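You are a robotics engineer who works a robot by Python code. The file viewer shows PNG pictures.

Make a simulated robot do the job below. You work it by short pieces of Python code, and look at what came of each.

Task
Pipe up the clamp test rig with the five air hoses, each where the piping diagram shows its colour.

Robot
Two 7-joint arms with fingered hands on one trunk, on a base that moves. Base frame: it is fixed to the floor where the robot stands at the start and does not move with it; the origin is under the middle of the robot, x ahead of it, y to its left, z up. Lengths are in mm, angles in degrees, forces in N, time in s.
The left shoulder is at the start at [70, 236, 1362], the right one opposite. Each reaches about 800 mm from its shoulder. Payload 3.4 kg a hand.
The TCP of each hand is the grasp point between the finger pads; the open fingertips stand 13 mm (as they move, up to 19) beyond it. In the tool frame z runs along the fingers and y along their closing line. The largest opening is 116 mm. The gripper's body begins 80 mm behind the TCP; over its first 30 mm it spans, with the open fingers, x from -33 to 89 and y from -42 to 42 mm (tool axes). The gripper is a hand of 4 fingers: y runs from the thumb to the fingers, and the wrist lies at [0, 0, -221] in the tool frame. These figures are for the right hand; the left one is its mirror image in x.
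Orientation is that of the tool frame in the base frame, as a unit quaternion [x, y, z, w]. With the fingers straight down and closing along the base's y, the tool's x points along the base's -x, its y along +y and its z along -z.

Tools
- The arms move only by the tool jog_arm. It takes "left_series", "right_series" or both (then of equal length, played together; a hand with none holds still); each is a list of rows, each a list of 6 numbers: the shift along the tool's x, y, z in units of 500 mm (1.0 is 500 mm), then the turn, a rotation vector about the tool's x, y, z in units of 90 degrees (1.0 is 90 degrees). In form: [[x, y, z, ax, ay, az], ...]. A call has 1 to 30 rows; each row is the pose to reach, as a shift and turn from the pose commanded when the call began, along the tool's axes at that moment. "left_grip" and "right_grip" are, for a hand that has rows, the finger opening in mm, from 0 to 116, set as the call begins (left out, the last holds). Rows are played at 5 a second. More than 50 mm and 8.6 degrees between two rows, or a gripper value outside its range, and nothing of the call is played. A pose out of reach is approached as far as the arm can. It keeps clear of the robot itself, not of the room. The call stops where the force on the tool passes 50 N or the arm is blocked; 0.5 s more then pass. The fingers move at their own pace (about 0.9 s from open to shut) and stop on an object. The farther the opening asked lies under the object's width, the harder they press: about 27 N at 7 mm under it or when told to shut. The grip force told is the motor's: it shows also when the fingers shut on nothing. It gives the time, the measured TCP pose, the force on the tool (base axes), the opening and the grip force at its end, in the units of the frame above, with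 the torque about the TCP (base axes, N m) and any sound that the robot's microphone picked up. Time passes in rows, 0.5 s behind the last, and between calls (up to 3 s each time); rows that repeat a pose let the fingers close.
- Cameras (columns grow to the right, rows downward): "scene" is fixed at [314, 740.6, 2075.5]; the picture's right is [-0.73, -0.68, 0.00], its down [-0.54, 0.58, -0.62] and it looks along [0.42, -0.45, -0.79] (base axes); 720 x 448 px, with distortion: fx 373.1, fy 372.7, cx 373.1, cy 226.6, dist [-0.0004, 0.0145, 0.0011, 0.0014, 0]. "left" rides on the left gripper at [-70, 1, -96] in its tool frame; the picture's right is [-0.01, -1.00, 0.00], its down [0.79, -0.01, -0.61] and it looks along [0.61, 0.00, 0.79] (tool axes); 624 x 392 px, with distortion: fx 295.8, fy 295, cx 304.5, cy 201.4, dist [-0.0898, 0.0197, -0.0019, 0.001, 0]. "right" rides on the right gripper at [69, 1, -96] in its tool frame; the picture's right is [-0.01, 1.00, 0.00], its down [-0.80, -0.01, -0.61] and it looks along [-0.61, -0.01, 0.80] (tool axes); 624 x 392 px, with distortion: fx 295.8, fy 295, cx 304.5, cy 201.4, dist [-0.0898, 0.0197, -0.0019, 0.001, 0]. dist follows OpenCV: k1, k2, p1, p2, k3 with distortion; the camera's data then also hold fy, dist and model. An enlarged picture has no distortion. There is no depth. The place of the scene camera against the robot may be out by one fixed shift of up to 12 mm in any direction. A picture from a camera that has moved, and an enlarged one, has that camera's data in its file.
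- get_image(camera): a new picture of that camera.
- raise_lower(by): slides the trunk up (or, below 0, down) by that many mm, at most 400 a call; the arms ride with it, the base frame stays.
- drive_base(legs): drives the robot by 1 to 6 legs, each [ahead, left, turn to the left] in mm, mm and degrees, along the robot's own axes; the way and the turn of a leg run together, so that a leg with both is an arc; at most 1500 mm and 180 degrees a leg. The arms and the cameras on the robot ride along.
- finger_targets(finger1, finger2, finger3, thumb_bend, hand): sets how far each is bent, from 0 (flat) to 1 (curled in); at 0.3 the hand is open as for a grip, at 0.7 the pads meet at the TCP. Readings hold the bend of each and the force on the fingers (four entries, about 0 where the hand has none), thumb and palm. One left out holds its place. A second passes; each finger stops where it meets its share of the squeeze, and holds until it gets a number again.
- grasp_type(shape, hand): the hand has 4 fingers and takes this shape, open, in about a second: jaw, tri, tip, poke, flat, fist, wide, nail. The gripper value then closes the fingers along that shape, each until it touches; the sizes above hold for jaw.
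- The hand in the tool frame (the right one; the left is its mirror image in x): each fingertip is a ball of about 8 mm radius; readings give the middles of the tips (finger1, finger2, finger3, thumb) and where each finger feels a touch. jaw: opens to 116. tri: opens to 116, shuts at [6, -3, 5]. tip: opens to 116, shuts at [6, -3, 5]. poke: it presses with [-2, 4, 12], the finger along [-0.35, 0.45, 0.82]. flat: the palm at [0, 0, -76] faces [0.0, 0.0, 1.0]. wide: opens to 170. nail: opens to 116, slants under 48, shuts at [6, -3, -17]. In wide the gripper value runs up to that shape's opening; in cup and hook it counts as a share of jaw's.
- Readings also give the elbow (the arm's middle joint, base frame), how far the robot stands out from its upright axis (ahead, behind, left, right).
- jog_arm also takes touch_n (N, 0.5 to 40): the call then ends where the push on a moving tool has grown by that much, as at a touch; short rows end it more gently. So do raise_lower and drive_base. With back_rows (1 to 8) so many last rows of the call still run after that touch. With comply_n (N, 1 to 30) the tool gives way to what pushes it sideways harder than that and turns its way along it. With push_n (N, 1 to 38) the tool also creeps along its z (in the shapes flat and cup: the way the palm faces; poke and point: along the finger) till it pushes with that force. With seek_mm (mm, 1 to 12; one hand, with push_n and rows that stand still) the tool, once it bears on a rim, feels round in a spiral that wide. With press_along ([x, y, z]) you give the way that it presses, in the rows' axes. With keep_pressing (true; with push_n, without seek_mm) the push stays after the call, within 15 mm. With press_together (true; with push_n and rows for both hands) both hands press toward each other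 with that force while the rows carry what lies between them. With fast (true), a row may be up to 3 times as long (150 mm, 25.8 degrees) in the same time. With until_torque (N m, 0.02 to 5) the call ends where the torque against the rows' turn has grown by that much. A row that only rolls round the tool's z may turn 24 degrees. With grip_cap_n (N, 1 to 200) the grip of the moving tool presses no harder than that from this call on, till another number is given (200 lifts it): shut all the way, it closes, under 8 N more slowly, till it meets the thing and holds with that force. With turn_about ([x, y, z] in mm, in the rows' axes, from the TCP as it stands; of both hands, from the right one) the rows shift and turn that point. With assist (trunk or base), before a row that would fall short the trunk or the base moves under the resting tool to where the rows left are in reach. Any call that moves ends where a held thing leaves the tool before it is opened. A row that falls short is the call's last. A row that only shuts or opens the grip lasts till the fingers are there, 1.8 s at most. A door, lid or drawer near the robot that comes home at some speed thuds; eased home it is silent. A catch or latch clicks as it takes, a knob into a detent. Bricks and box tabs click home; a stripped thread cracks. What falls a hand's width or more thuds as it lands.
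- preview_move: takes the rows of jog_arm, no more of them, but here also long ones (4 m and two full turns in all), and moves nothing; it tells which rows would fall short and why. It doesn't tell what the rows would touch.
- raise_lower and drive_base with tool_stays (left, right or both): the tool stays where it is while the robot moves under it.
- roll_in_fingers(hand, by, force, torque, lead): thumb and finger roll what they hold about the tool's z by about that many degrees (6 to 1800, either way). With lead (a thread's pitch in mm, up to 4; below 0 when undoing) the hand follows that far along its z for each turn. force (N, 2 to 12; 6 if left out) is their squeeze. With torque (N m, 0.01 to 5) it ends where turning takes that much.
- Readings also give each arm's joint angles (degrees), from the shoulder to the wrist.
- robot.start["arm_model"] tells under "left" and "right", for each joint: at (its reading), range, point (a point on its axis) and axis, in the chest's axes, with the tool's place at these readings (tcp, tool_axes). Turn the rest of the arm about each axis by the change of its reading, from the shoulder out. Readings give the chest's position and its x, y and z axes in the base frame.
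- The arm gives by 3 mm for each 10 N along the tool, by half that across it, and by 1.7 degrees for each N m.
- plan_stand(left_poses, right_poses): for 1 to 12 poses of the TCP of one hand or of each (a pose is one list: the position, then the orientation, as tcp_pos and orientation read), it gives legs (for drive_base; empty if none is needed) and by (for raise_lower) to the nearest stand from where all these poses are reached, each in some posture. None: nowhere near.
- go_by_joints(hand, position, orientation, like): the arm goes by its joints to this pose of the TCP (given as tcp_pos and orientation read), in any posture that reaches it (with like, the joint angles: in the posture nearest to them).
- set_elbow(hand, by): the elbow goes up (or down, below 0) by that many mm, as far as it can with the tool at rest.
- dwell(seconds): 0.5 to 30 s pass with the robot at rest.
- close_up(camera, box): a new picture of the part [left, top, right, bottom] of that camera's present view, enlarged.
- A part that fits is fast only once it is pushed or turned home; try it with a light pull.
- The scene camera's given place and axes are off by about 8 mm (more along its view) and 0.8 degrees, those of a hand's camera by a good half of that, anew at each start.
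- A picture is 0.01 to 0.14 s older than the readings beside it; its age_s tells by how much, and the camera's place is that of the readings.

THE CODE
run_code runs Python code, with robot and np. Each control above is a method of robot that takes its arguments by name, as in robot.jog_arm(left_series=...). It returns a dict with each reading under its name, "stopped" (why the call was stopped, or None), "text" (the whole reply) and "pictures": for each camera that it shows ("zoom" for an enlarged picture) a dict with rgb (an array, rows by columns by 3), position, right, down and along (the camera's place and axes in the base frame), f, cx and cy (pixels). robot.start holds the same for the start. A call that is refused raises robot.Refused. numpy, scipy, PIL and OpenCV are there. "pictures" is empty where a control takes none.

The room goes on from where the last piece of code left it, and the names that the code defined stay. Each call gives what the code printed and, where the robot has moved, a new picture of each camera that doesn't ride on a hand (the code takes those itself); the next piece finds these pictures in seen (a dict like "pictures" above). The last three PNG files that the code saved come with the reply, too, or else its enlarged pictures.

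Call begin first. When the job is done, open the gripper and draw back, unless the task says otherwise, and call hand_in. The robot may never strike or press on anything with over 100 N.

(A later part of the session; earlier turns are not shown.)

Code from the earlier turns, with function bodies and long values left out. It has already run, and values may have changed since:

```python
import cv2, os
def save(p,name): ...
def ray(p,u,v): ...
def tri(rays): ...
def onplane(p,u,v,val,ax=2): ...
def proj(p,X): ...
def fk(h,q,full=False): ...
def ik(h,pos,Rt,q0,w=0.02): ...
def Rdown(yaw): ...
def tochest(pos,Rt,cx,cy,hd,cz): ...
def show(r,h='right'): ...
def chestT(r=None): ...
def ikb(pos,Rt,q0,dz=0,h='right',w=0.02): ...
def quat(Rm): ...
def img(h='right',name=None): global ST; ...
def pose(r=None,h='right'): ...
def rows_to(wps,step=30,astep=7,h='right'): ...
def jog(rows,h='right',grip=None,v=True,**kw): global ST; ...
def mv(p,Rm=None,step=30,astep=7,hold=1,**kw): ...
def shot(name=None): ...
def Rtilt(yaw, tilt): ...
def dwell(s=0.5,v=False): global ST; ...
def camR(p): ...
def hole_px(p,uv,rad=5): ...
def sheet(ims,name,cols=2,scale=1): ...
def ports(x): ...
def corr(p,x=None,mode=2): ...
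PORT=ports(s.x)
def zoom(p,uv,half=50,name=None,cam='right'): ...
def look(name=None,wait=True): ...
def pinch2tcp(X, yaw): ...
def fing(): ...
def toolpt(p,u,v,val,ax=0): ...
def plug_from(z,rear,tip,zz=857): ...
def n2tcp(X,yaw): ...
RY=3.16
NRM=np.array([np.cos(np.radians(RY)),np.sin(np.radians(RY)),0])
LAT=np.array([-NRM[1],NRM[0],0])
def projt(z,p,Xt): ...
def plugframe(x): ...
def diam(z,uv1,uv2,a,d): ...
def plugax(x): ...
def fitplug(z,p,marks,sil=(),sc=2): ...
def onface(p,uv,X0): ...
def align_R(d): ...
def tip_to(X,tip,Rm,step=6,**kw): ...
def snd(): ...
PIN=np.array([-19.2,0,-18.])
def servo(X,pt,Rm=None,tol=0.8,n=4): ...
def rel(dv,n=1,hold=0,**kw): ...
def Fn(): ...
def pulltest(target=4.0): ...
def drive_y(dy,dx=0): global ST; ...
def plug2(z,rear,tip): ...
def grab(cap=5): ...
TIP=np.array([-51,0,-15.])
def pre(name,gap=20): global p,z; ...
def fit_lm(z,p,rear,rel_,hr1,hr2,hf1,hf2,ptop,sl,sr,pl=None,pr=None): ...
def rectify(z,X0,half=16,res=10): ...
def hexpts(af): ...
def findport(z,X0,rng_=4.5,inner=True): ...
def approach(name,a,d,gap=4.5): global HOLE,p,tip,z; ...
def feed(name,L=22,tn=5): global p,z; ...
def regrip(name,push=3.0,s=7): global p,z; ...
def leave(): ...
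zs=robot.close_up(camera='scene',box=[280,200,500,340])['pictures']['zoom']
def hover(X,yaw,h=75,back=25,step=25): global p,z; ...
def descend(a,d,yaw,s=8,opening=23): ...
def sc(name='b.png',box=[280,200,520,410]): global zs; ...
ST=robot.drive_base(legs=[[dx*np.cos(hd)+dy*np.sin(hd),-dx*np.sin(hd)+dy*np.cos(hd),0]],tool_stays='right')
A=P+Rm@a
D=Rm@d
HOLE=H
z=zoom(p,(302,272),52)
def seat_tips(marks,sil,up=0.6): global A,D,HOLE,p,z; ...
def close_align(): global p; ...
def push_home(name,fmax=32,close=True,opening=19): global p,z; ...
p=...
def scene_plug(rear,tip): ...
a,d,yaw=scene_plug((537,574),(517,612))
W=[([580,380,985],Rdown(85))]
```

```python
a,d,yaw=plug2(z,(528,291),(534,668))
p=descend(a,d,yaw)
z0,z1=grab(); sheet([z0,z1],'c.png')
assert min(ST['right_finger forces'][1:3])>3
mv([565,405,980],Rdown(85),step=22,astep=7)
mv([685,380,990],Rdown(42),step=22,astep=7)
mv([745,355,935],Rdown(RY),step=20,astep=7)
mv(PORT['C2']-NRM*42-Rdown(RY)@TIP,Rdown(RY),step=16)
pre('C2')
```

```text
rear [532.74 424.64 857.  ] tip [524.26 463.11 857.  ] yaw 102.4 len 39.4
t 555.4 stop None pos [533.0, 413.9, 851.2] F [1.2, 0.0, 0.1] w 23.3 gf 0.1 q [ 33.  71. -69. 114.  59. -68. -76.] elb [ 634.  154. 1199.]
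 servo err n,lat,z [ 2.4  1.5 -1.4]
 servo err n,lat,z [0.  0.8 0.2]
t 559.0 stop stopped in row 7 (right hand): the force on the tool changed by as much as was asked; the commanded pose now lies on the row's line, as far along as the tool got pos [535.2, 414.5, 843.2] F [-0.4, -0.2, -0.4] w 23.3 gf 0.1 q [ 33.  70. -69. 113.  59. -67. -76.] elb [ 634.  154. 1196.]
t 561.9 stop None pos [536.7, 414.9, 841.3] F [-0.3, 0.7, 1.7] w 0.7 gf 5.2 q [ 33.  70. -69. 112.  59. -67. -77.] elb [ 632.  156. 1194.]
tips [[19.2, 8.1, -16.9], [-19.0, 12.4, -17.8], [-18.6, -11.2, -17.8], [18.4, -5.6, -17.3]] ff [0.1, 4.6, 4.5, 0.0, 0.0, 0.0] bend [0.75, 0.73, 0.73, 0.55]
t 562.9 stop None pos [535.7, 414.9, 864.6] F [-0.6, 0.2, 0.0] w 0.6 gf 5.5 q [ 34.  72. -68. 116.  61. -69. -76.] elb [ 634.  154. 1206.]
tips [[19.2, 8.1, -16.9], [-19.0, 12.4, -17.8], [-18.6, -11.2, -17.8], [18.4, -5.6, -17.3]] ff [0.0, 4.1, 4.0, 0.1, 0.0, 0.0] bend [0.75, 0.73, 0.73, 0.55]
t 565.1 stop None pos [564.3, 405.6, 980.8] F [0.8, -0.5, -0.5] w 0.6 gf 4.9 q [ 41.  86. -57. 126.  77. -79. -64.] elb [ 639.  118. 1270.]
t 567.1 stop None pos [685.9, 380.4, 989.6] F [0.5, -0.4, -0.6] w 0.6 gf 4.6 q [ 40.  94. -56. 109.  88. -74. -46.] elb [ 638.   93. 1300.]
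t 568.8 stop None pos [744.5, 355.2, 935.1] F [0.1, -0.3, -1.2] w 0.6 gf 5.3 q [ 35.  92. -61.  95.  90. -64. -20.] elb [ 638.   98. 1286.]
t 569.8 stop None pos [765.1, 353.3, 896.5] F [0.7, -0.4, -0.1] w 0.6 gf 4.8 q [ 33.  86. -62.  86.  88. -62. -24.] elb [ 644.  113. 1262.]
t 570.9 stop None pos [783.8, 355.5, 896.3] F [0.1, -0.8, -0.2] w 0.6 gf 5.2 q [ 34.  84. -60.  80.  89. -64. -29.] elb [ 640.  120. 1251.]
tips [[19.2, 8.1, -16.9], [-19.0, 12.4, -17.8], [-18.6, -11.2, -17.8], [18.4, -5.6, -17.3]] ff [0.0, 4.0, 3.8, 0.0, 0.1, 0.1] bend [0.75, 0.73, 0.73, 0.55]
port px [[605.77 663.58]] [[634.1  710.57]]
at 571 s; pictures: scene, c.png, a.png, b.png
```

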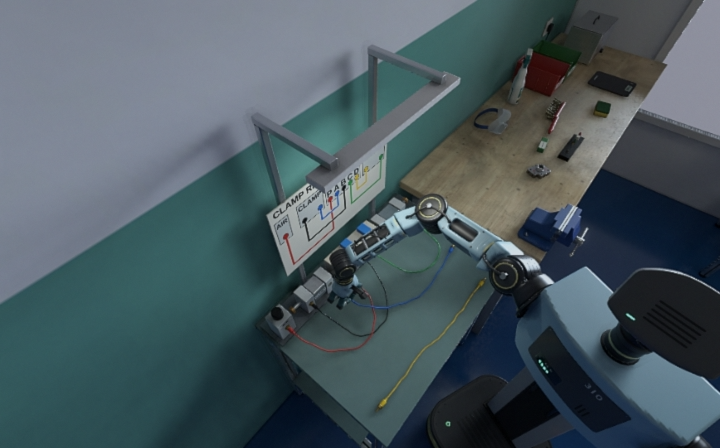

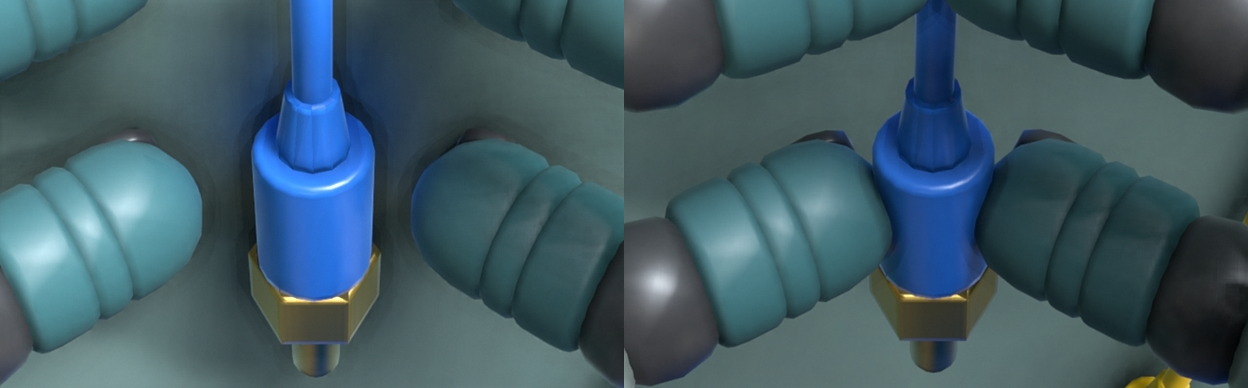

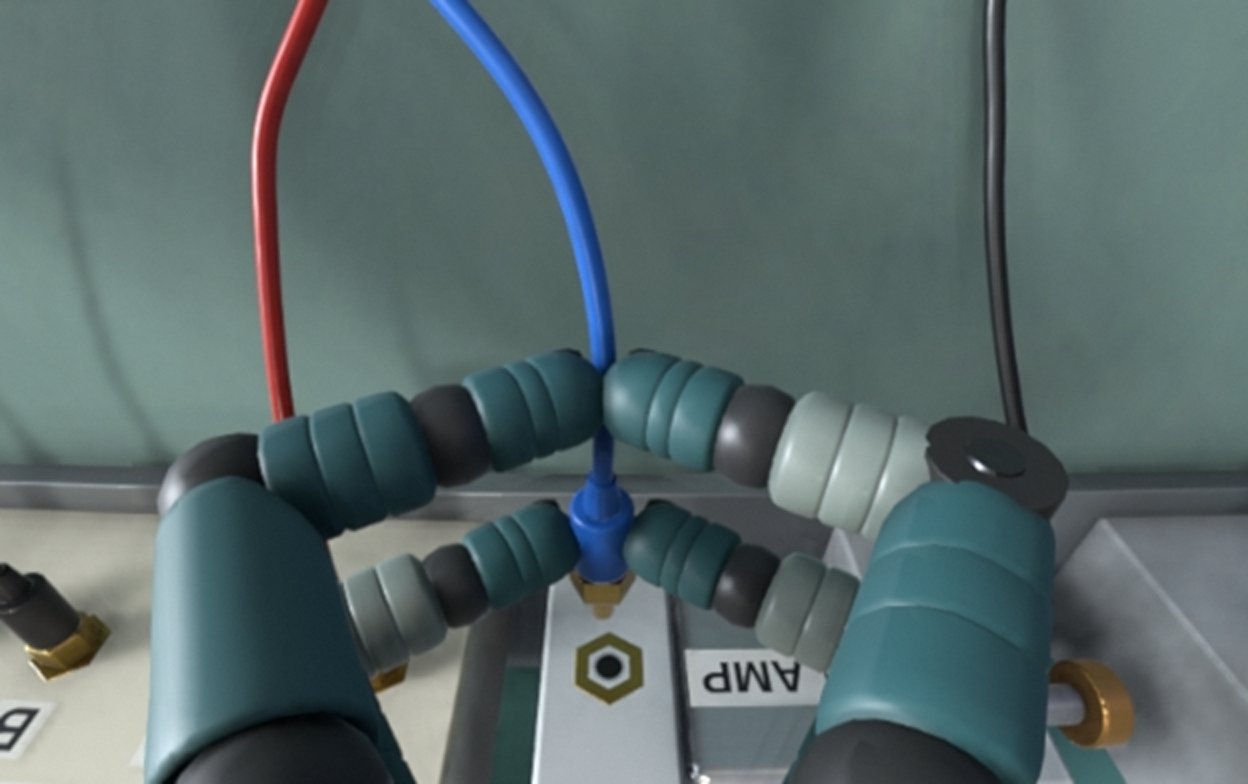

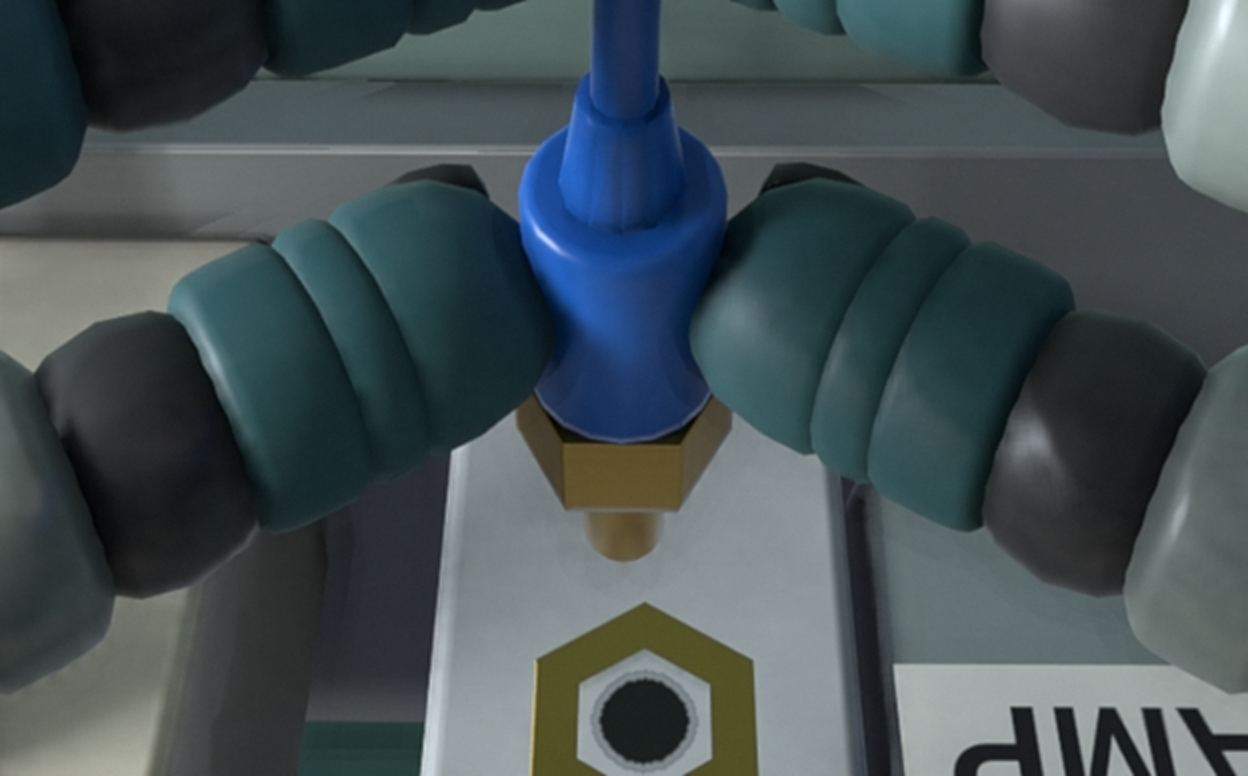

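```python
a,d=fit_lm(z,p,(623,183),(625,95),(563,442),(682,444),(565,509),(678,510),(624,561),(519,207),(727,207),(585,515),(663,515))
approach('C2',a,d); os.replace('a.png','b.png')
dep=feed('C2')
```

```text
rear [-10.89  -0.59 -14.26] dir [-1.   -0.01  0.04] yaw 0.6 pitch up -2.4 roll 0 tip [-50.85  -0.97 -12.55] res [ 0.1  0.4 -0.6  0.1  0.7 -0.2 -1.1 -0.4  0.9 -0.2 -0.5 -0.1 -0.2  0.3 -0.1 -0.4 -1.2 -1.2 -0.   0.6]
port off (np.float64(0.1), np.float64(0.2)) err n,lat,z [5.4 0.4 1.3]
port off (np.float64(0.8), np.float64(0.3)) err n,lat,z [ 5.1  0.5 -0.8]
port off (np.float64(1.0), np.float64(0.4)) err n,lat,z [ 4.6 -0.   0.1]
t 578.7 stop stopped in row 16 (right hand): the force on the tool changed by as much as was asked; the commanded pose now lies on the row's line, as far along as the tool got pos [814.4, 358.6, 897.0] F [0.3, -0.5, -0.3] w 0.5 gf 4.4 q [ 36.  80. -59.  73.  87. -64. -32.] elb [ 638.  130. 1242.]
tips [[19.2, 8.1, -16.9], [-19.0, 12.4, -17.8], [-18.6, -11.2, -17.8], [18.4, -5.6, -17.3]] ff [0.0, 3.9, 3.9, 0.1, 0.0, 0.0] bend [0.75, 0.73, 0.73, 0.55]
depth 7.6 err lat,z [-0.2  0.1] F [-0.3, 0.22, -0.03]
at 579 s; pictures: scene, b.png, a.png
```

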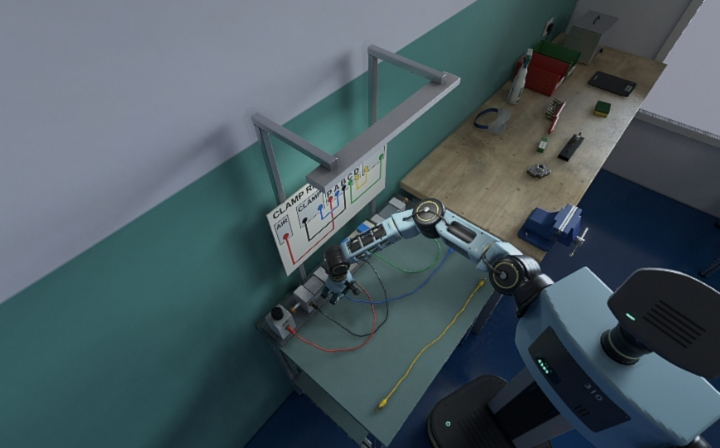

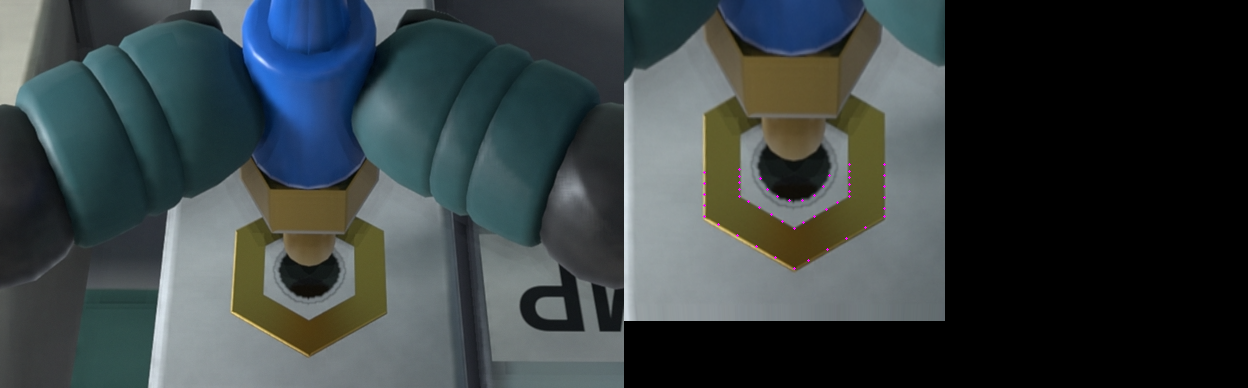

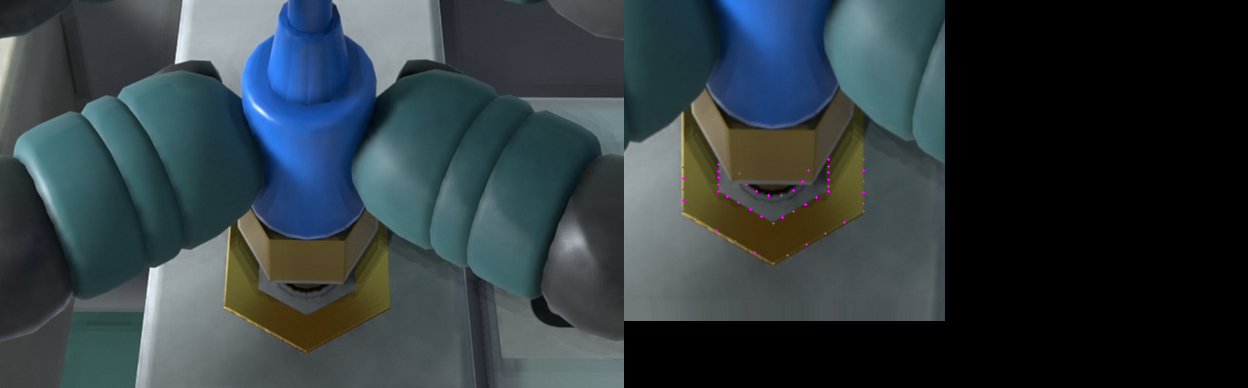

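```python
regrip('C2',push=3.5); print(ST['right_finger forces'])
```

```text
t 580.7 stop None pos [817.1, 358.6, 897.0] F [-4.8, 0.1, 0.6] w 0.5 gf 5.0 q [ 36.  80. -59.  72.  87. -65. -33.] elb [ 638.  133. 1241.]
Fn -4.0
depth 10.1
t 583.2 stop None pos [816.0, 358.4, 895.9] F [-0.7, 0.5, 0.0] w 21.4 gf 0.1 q [ 36.  80. -59.  72.  87. -65. -33.] elb [ 641.  132. 1243.]
 servo err n,lat,z [-0.9 -0.1 -2. ]
 servo err n,lat,z [-1.  -0.  -0.1]
 servo err n,lat,z [-0.1 -0.   0.6]
[0.0, 0.0, 0.0, 0.0, 0.0, 0.1]
at 587 s; pictures: scene, a.png
```

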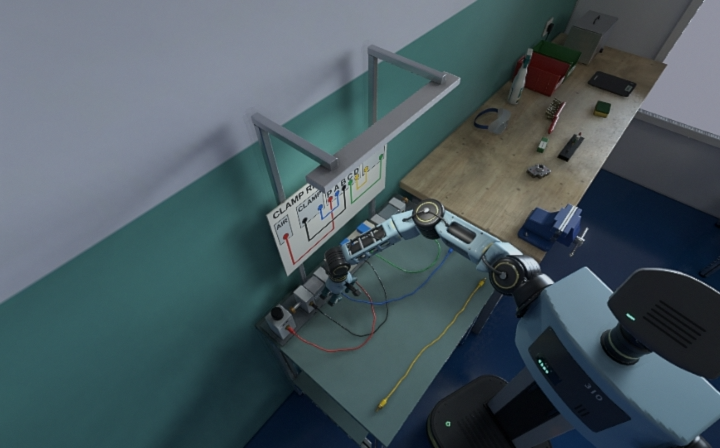

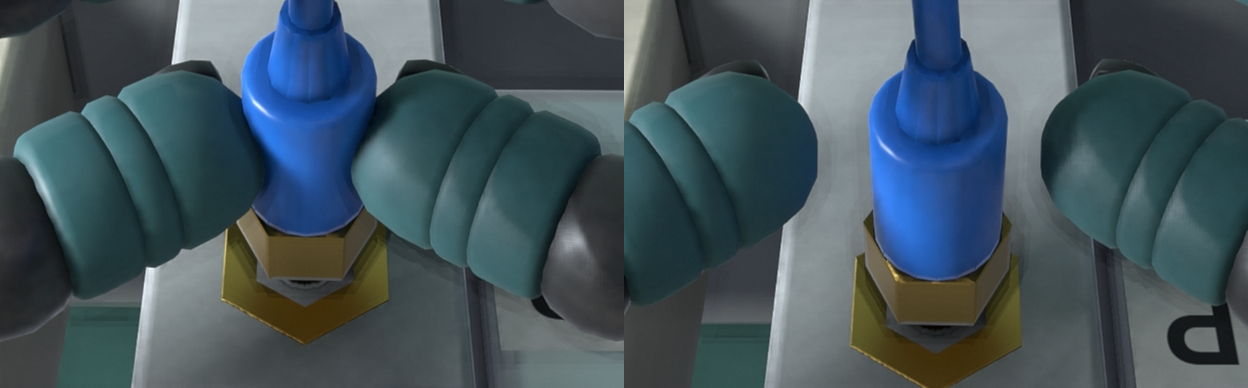

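```python
if push_home('C2',opening=21):
    leave()
    mv([740,230,1000],Rdown(-25),step=30)
    drive_y(-100,2); sc()
```

```text
t 588.9 stop None pos [815.9, 358.4, 892.2] F [0.3, -0.6, 0.3] w 1.9 gf 27.2 q [ 35.  80. -59.  72.  86. -64. -32.] elb [ 640.  131. 1242.]
tips [[19.1, 6.3, -19.9], [-18.6, 10.9, -18.1], [-18.8, -9.4, -19.1], [18.8, -5.8, -18.8]] ff [0.1, 23.8, 23.4, 0.0, 0.0, 0.0] bend [0.77, 0.73, 0.74, 0.55]
0 [816.2, 358.5, 892.1] [-3.58, -0.22, -0.04] [23.7, 23.7]  
1 [817.8, 358.2, 891.4] [-6.53, -0.6, -0.09] [23.8, 23.9]  
2 [816.6, 358.1, 890.8] [-9.41, -0.84, 0.26] [23.6, 24.0]  
3 [818.4, 358.9, 892.0] [-12.91, -0.81, 0.38] [23.6, 24.1]  
4 [818.9, 359.1, 892.0] [-14.97, -2.09, -0.16] [23.1, 24.7]  
5 [823.1, 358.8, 891.6] [-12.23, -2.22, -0.14] [23.2, 24.7] snap 
6 [823.5, 358.6, 891.8] [-16.59, -2.52, -0.07] [23.0, 24.8]  
7 [823.0, 360.0, 891.6] [-20.14, -3.53, -0.42] [23.2, 25.0]  
pull 3.7 at [820.4 358.  891.2]
t 601.0 stop None pos [821.3, 357.6, 892.5] F [-0.3, -0.3, 0.6] w 20.8 gf 0.0 q [ 36.  79. -59.  70.  86. -64. -33.] elb [ 641.  134. 1240.]
[0.1, 0.0, 0.1, 0.1, 0.0, 0.0]
t 603.3 stop None pos [790.5, 355.3, 974.1] F [0.6, -1.0, 0.0] w 20.8 gf 0.0 q [ 37.  92. -56.  88.  89. -70. -25.] elb [ 640.  100. 1290.]
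t 605.1 stop None pos [742.1, 230.8, 999.5] F [-0.1, 0.0, -0.7] w 20.8 gf 0.1 q [ 38. 121. -73. 110. 106. -55.  -6.] elb [ 584.   28. 1386.]
t 607.1 stop None pos [743.5, 131.5, 999.1] F [-0.5, -0.1, -0.3] w 20.8 gf 0.0 q [ 38. 120. -72. 110. 106. -55.  -6.] elb [ 589.  -71. 1387.]
[126.6, 87.5, 70.2]
at 607 s; pictures: scene, a.png, b.png
```

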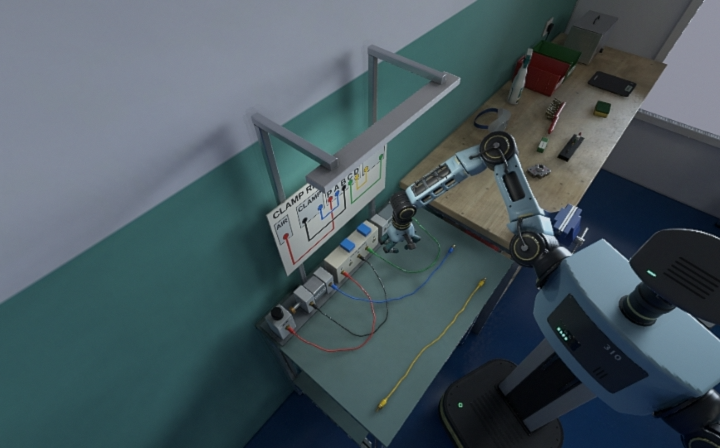

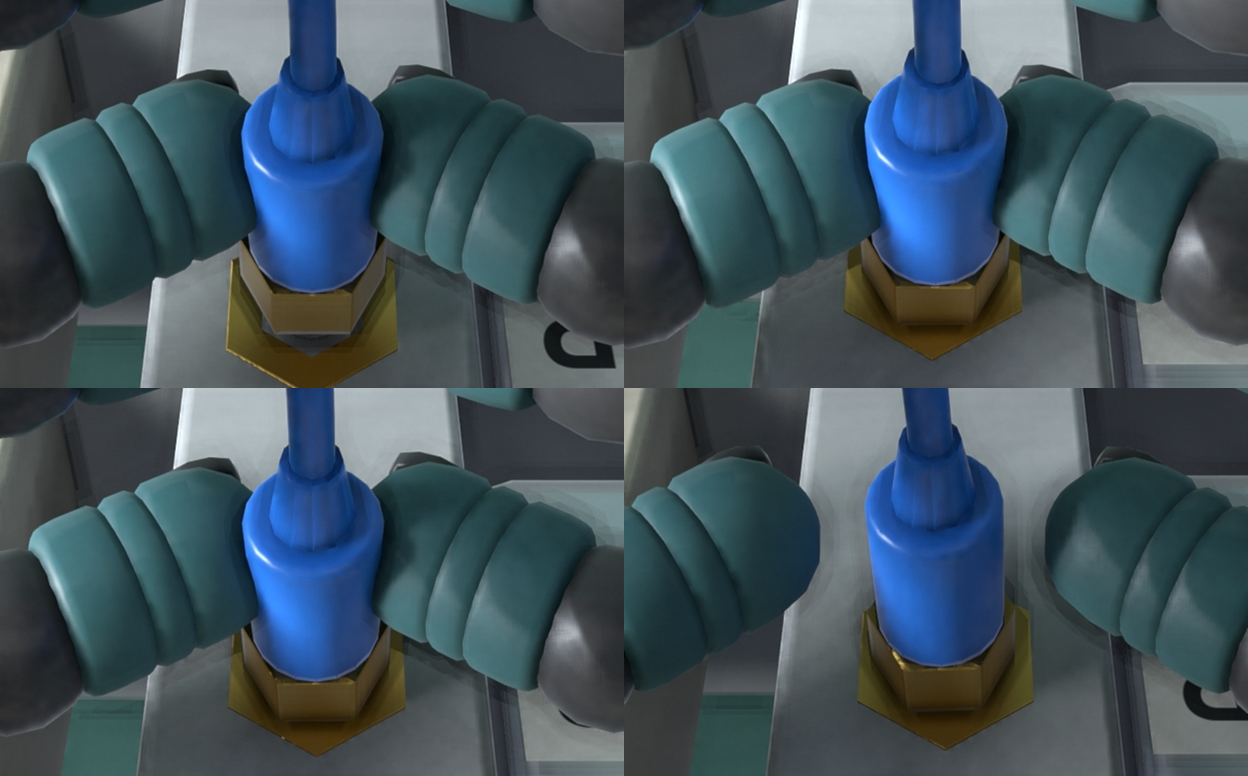

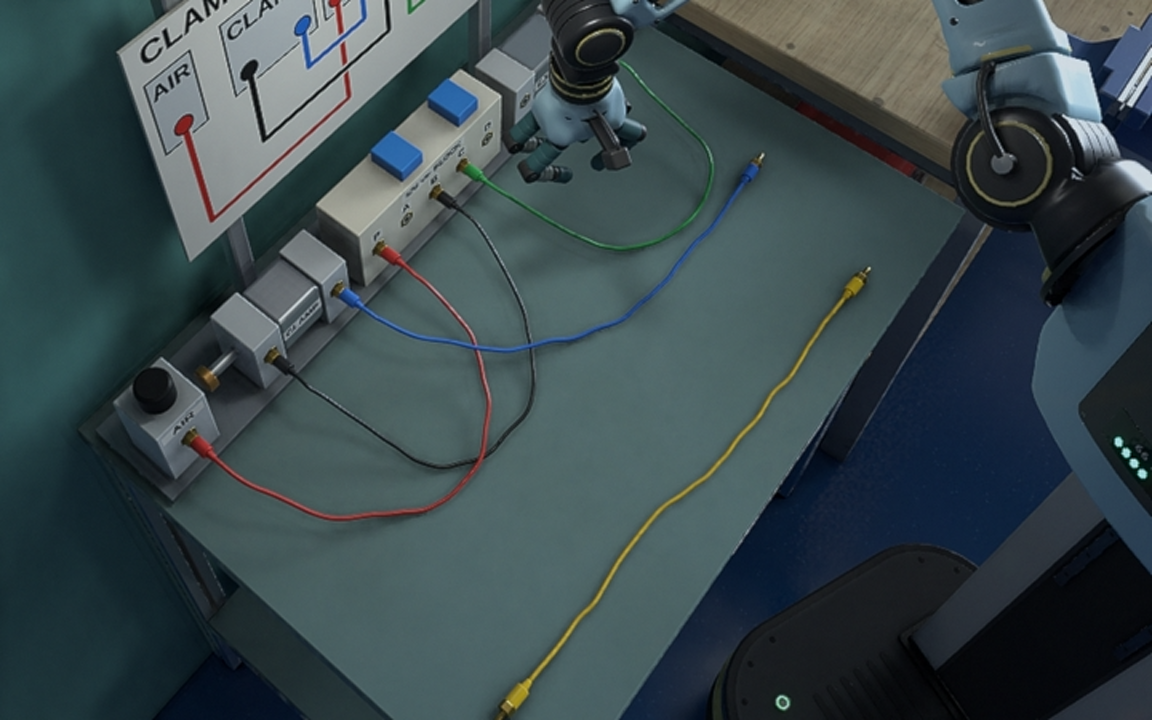

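```python
a,d,yaw=scene_plug((747,179),(763,154))
W=[([680,30,980],Rdown(-70))]
mv(*W[0],step=30)
hover(a+8*d,yaw,h=75,back=15)
```

```text
rear [652.73 -69.61 857.  ] tip [ 659.61 -111.    857.  ] yaw -80.6 len 42.0
t 609.1 stop None pos [678.9, 29.8, 979.9] F [-0.2, 0.0, 0.0] w 20.8 gf 0.0 q [ 34. 137. -90. 125. 108. -36.  29.] elb [ 536.  -97. 1442.]
t 611.3 stop None pos [639.6, -55.5, 923.4] F [-0.3, 0.4, -0.1] w 20.8 gf 0.1 q [  34.  135. -111.  123.  104.  -19.   31.] elb [ 543. -101. 1432.]
at 612 s; pictures: scene, a.png, b.png
```

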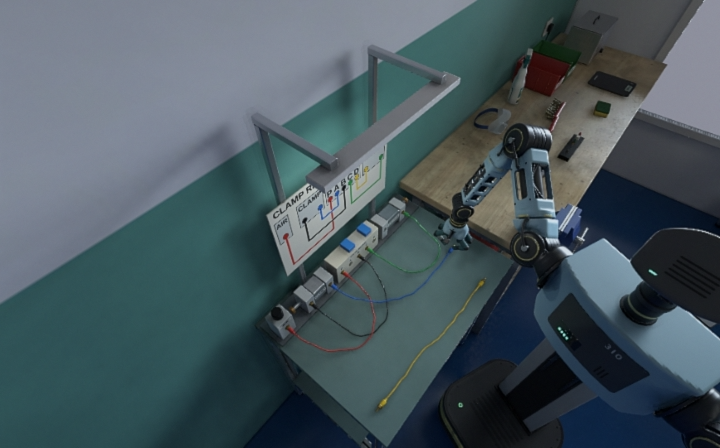

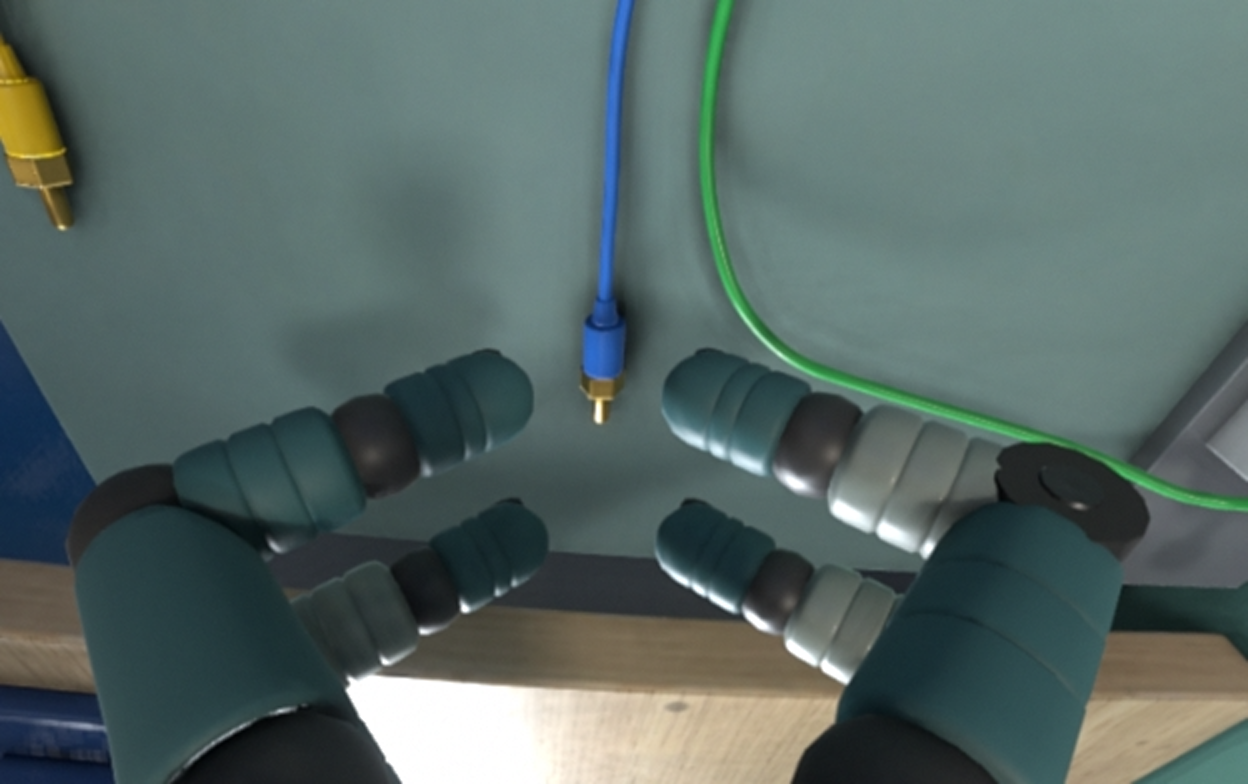

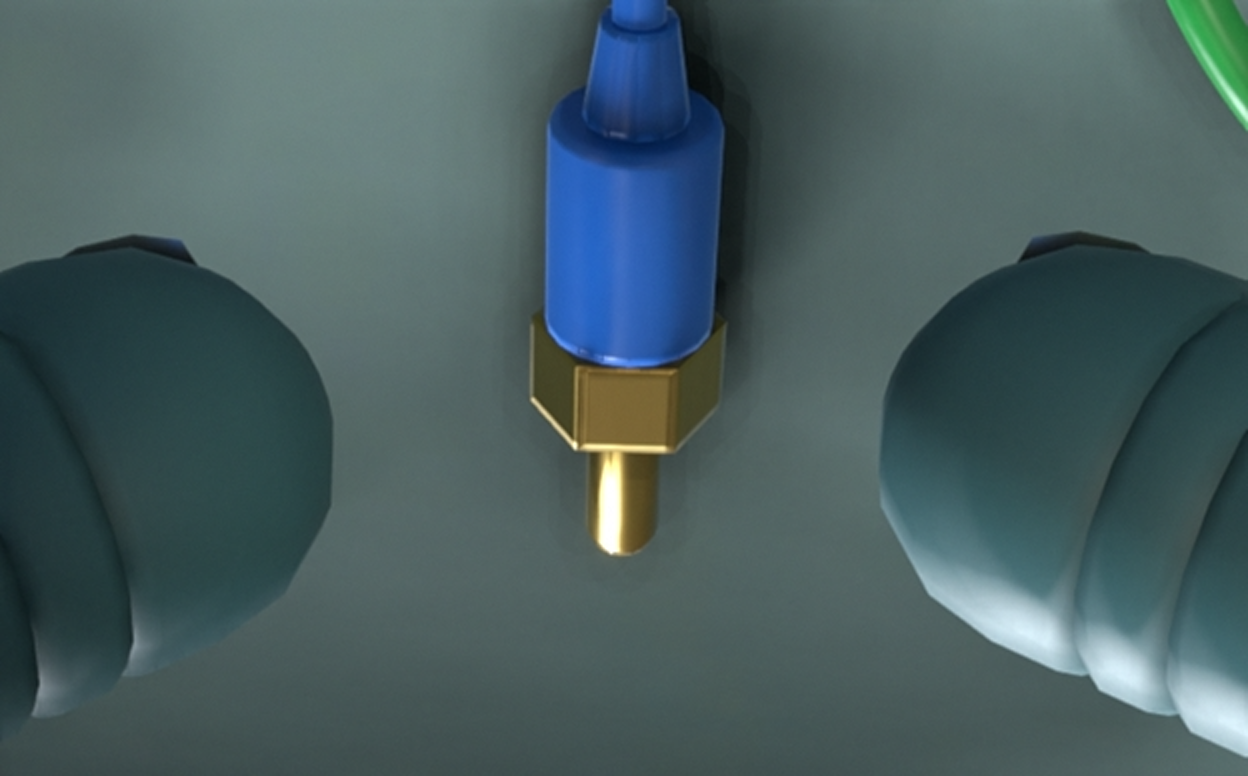

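```python
a,d,yaw=plug2(z,(636,120),(622,535))
p=descend(a,d,yaw)
z0,z1=grab(); sheet([z0,z1],'c.png')
W=[([600,0,885],Rdown(-80)),([590,110,895],Rdown(-55)),([650,200,915],Rdown(-18)),([735,245,912],Rdown(RY))]
print(robot.preview_move(right_series=rows_to(W,step=400,astep=90))['text'][-600:])
```

```text
rear [641.96 -70.17 857.  ] tip [ 647.   -108.71  857.  ] yaw -82.5 len 38.9
t 615.7 stop None pos [640.2, -60.0, 852.0] F [0.5, 0.5, 0.5] w 22.6 gf 0.1 q [  28.  117. -115.  113.   94.   -6.   48.] elb [ 596.  -68. 1373.]
 servo err n,lat,z [ 0.6  1.5 -2.5]
 servo err n,lat,z [-0.7  0.2  0.6]
t 619.6 stop stopped in row 7 (right hand): the force on the tool changed by as much as was asked; the commanded pose now lies on the row's line, as far along as the tool got pos [641.5, -59.1, 842.4] F [-0.6, -0.5, -0.7] w 23.0 gf 0.0 q [  28.  115. -115.  112.   89.   -5.   53.] elb [ 601.  -65. 1367.]
t 622.4 stop None pos [641.0, -59.2, 842.0] F [-0.5, -1.0, 1.0] w 0.9 gf 5.0 q [  28.  114. -115.  112.   89.   -5.   54.] elb [ 599.  -64. 1367.]
tips [[18.7, 8.7, -17.4], [-18.6, 11.6, -17.8], [-18.2, -12.2, -18.4], [18.4, -5.3, -17.5]] ff [0.1, 3.9, 4.5, 0.0, 0.0, 0.0] bend [0.75, 0.73, 0.73, 0.55]
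t 623.5 stop None pos [639.3, -59.5, 865.3] F [0.3, 0.3, 0.6] w 0.9 gf 4.5 q [  30.  120. -115.  115.   96.   -8.   44.] elb [ 588.  -79. 1387.]
tips [[18.7, 8.7, -17.4], [-18.6, 11.6, -17.8], [-18.2, -12.2, -18.4], [18.4, -5.3, -17.5]] ff [0.1, 3.9, 3.9, 0.0, 0.1, 0.1] bend [0.75, 0.73, 0.73, 0.55]
every row is in reach
right fingertips at the last pose, as now bent (base frame): [[717.0, 252.0, 928.0], [755.0, 258.0, 930.0], [756.0, 234.0, 930.0], [718.0, 238.0, 928.0]]
at 624 s; pictures: scene, c.png
```

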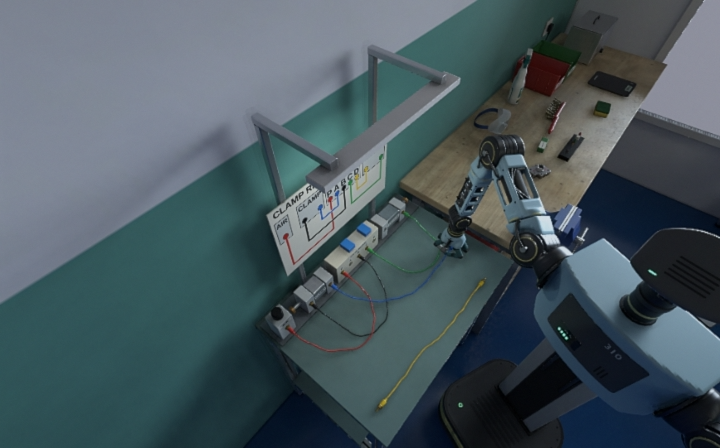

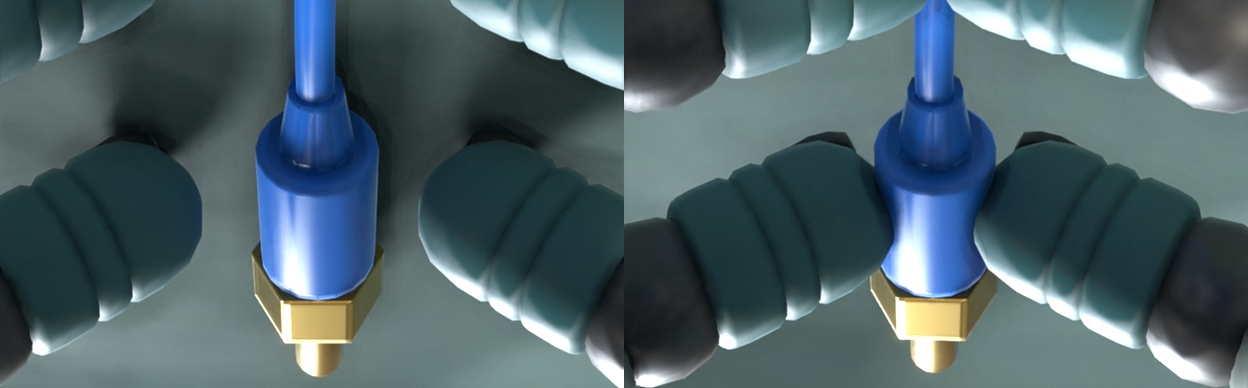

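```python
for w in W[:3]: mv(*w,step=18,astep=7)
fing(); sc()
```

```text
t 625.4 stop None pos [602.6, 1.4, 885.1] F [-1.2, 0.7, -0.7] w 0.9 gf 5.1 q [  36.  124. -111.  129.   61.  -21.   78.] elb [ 573.  -90. 1394.]
t 627.7 stop None pos [589.6, 110.4, 895.0] F [-0.5, -0.1, -0.3] w 0.9 gf 5.5 q [ 36. 115. -94. 134.  61. -37.  68.] elb [ 600.  -68. 1366.]
t 629.6 stop None pos [650.1, 198.6, 915.1] F [-0.5, 0.0, -0.2] w 0.8 gf 4.9 q [ 36. 104. -75. 120.  80. -51.  19.] elb [ 626.  -38. 1332.]
tips [[18.7, 8.7, -17.4], [-18.6, 11.6, -17.8], [-18.2, -12.2, -18.4], [18.4, -5.3, -17.5]] ff [0.0, 3.7, 3.5, 0.0, 0.0, 0.1] bend [0.75, 0.73, 0.73, 0.55]
at 630 s; pictures: scene, b.png
```

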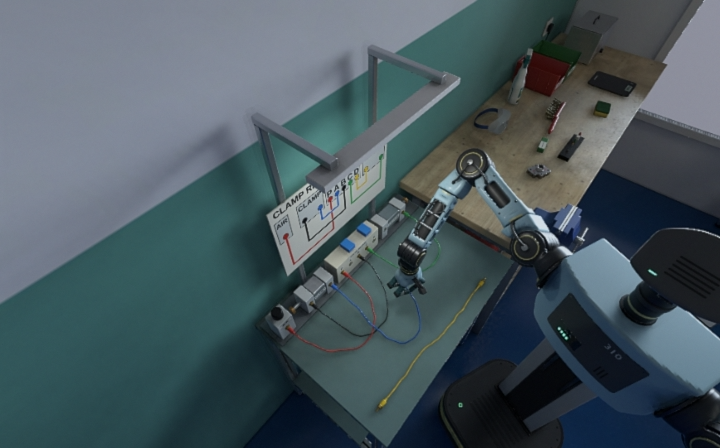

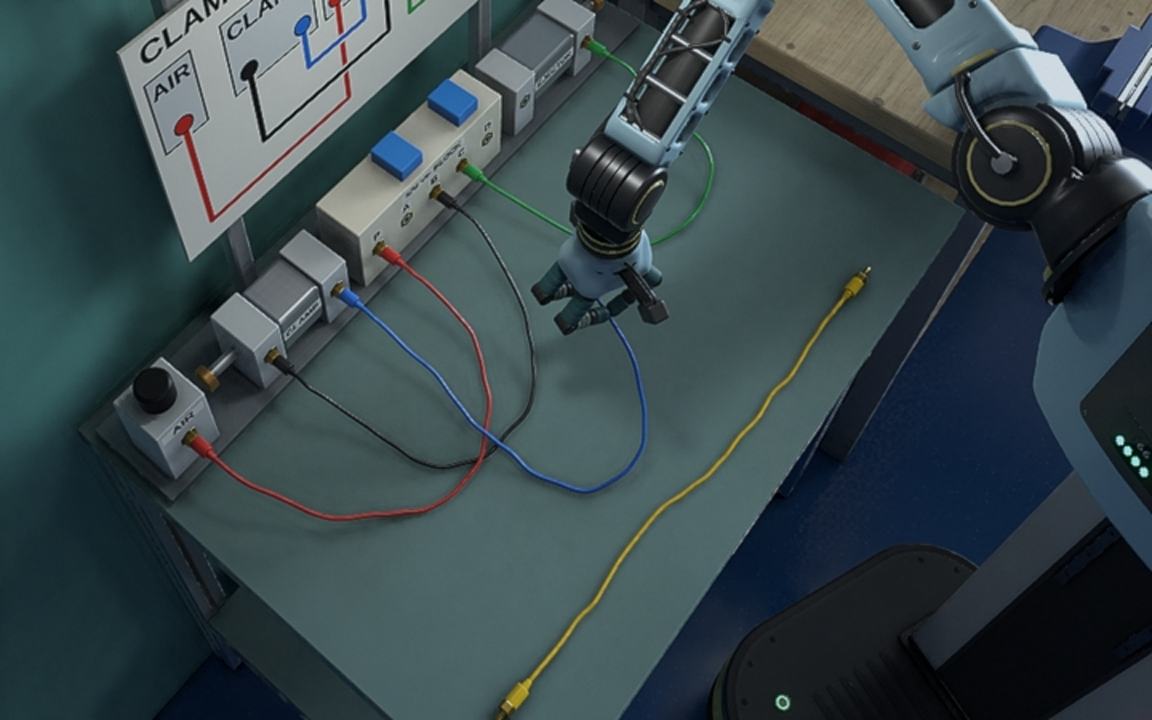

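```python
mv(*W[3],step=18,astep=7)
mv(PORT['A']-NRM*42-Rdown(RY)@TIP+[0,0,2],Rdown(RY),step=16)
pre('A')
```

```text
t 631.5 stop None pos [734.0, 245.7, 912.3] F [-0.4, -0.2, 0.3] w 0.8 gf 4.8 q [ 39.  92. -69.  97.  88. -60. -18.] elb [ 643.   -1. 1285.]
t 632.8 stop None pos [770.4, 246.3, 898.7] F [0.1, -0.3, -0.2] w 0.8 gf 4.2 q [ 39.  87. -68.  86.  90. -61. -25.] elb [ 644.    8. 1269.]
t 633.9 stop None pos [790.9, 248.3, 896.2] F [0.4, 0.5, 0.0] w 0.8 gf 5.1 q [ 40.  84. -67.  79.  91. -62. -30.] elb [ 643.   19. 1260.]
tips [[18.7, 8.7, -17.4], [-18.6, 11.6, -17.8], [-18.2, -12.2, -18.4], [18.4, -5.3, -17.5]] ff [0.0, 3.5, 3.3, 0.1, 0.0, 0.1] bend [0.75, 0.73, 0.73, 0.55]
port px [[608.61 662.76]] [[643.33 707.75]]
at 634 s; pictures: scene, a.png, b.png
```

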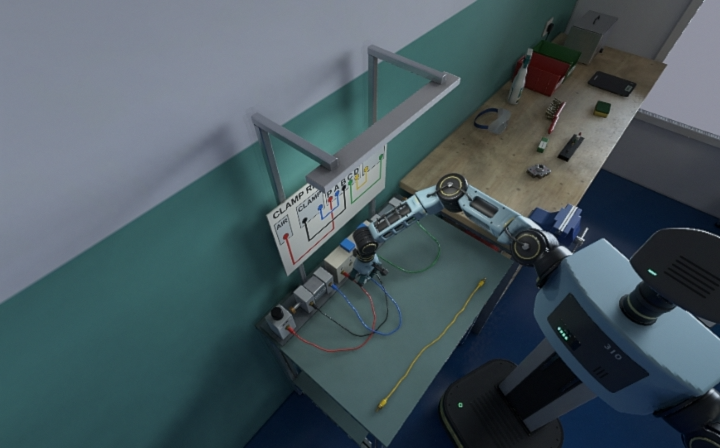

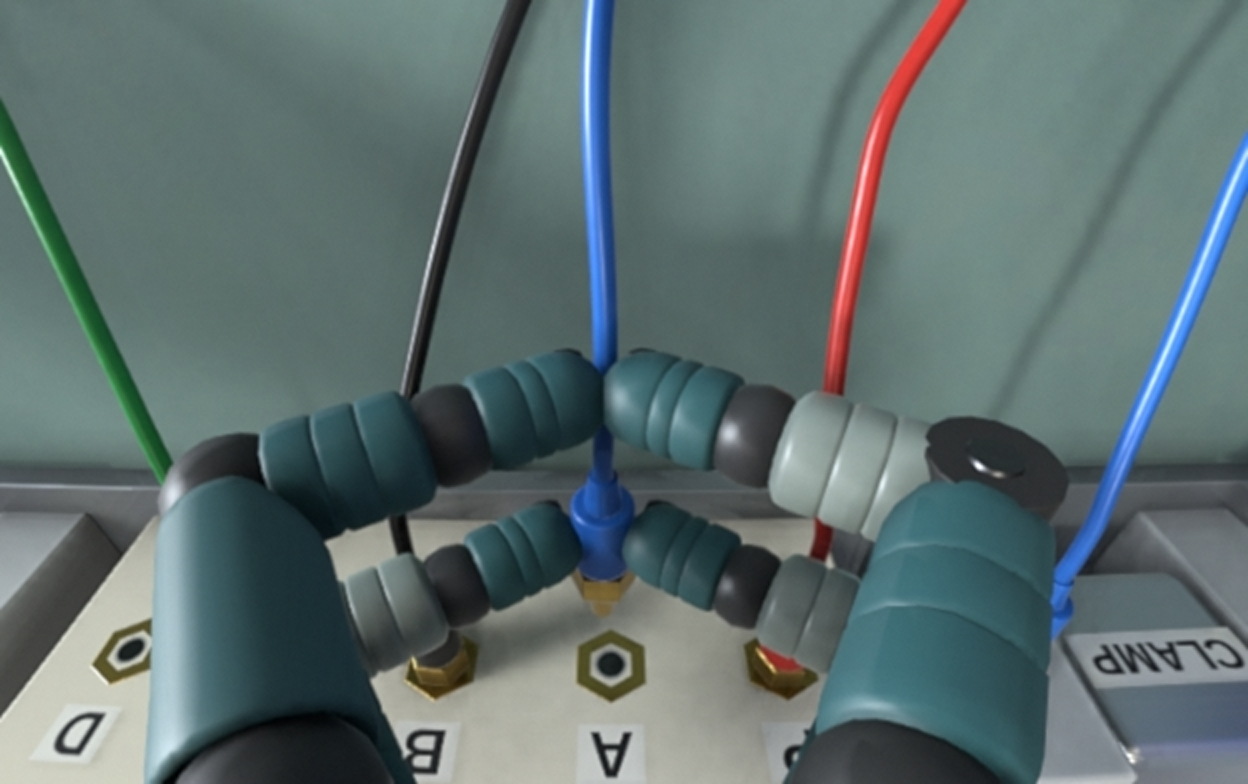

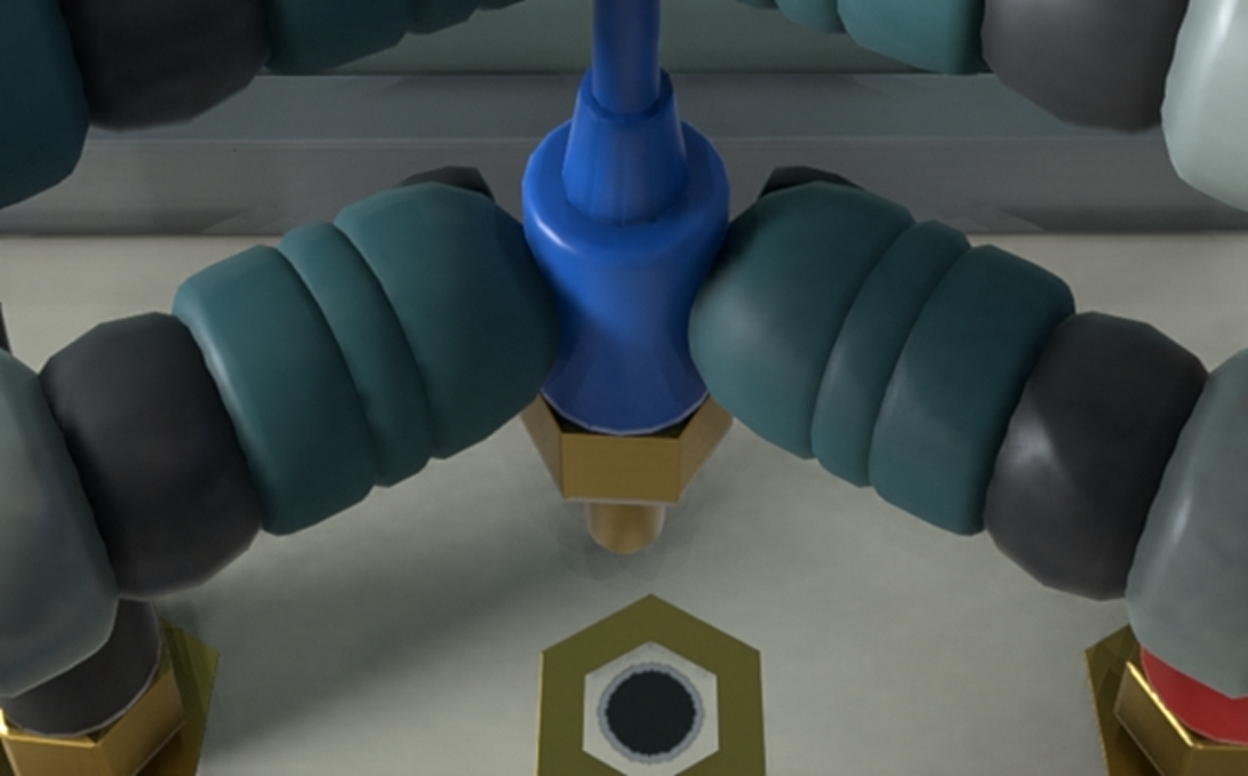

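```python
a,d=fit_lm(z,p,(626,177),(627,89),(561,433),(680,437),(564,498),(678,502),(625,554),(523,200),(729,200),(586,506),(665,506))
approach('A',a,d); os.replace('a.png','b.png')
dep=feed('A')
```

```text
rear [-11.21  -0.42 -13.41] dir [-1.   -0.01  0.04] yaw 0.6 pitch up -2.4 roll -2 tip [-51.17  -0.87 -11.71] res [ 0.   0.1 -0.2  0.   1.3 -0.5 -0.9 -0.3  1.   0.1 -1.   0.3 -0.4 -0.  -0.5 -0.5 -0.5 -0.6 -0.1  0.9]
port off (np.float64(1.0), np.float64(-0.1)) err n,lat,z [ 7.3  1.3 -0.4]
port off (np.float64(-0.1), np.float64(0.5)) err n,lat,z [ 6.7  0.5 -0.1]
t 642.2 stop stopped in row 19 (right hand): the force on the tool changed by as much as was asked; the commanded pose now lies on the row's line, as far along as the tool got pos [819.8, 251.1, 898.5] F [-2.2, -0.1, 0.3] w 0.0 gf 5.1 q [ 40.  82. -66.  72.  89. -62. -34.] elb [ 640.   30. 1254.]
tips [[18.7, 8.7, -17.4], [-18.3, 10.4, -18.9], [-19.1, -10.1, -19.3], [18.4, -5.3, -17.5]] ff [0.0, 2.3, 2.1, 0.1, 0.1, 0.0] bend [0.75, 0.74, 0.74, 0.55]
depth 7.4 err lat,z [-0.1 -0.6] F [-1.77, 0.05, 1.31]
at 643 s; pictures: scene, b.png, a.png
```

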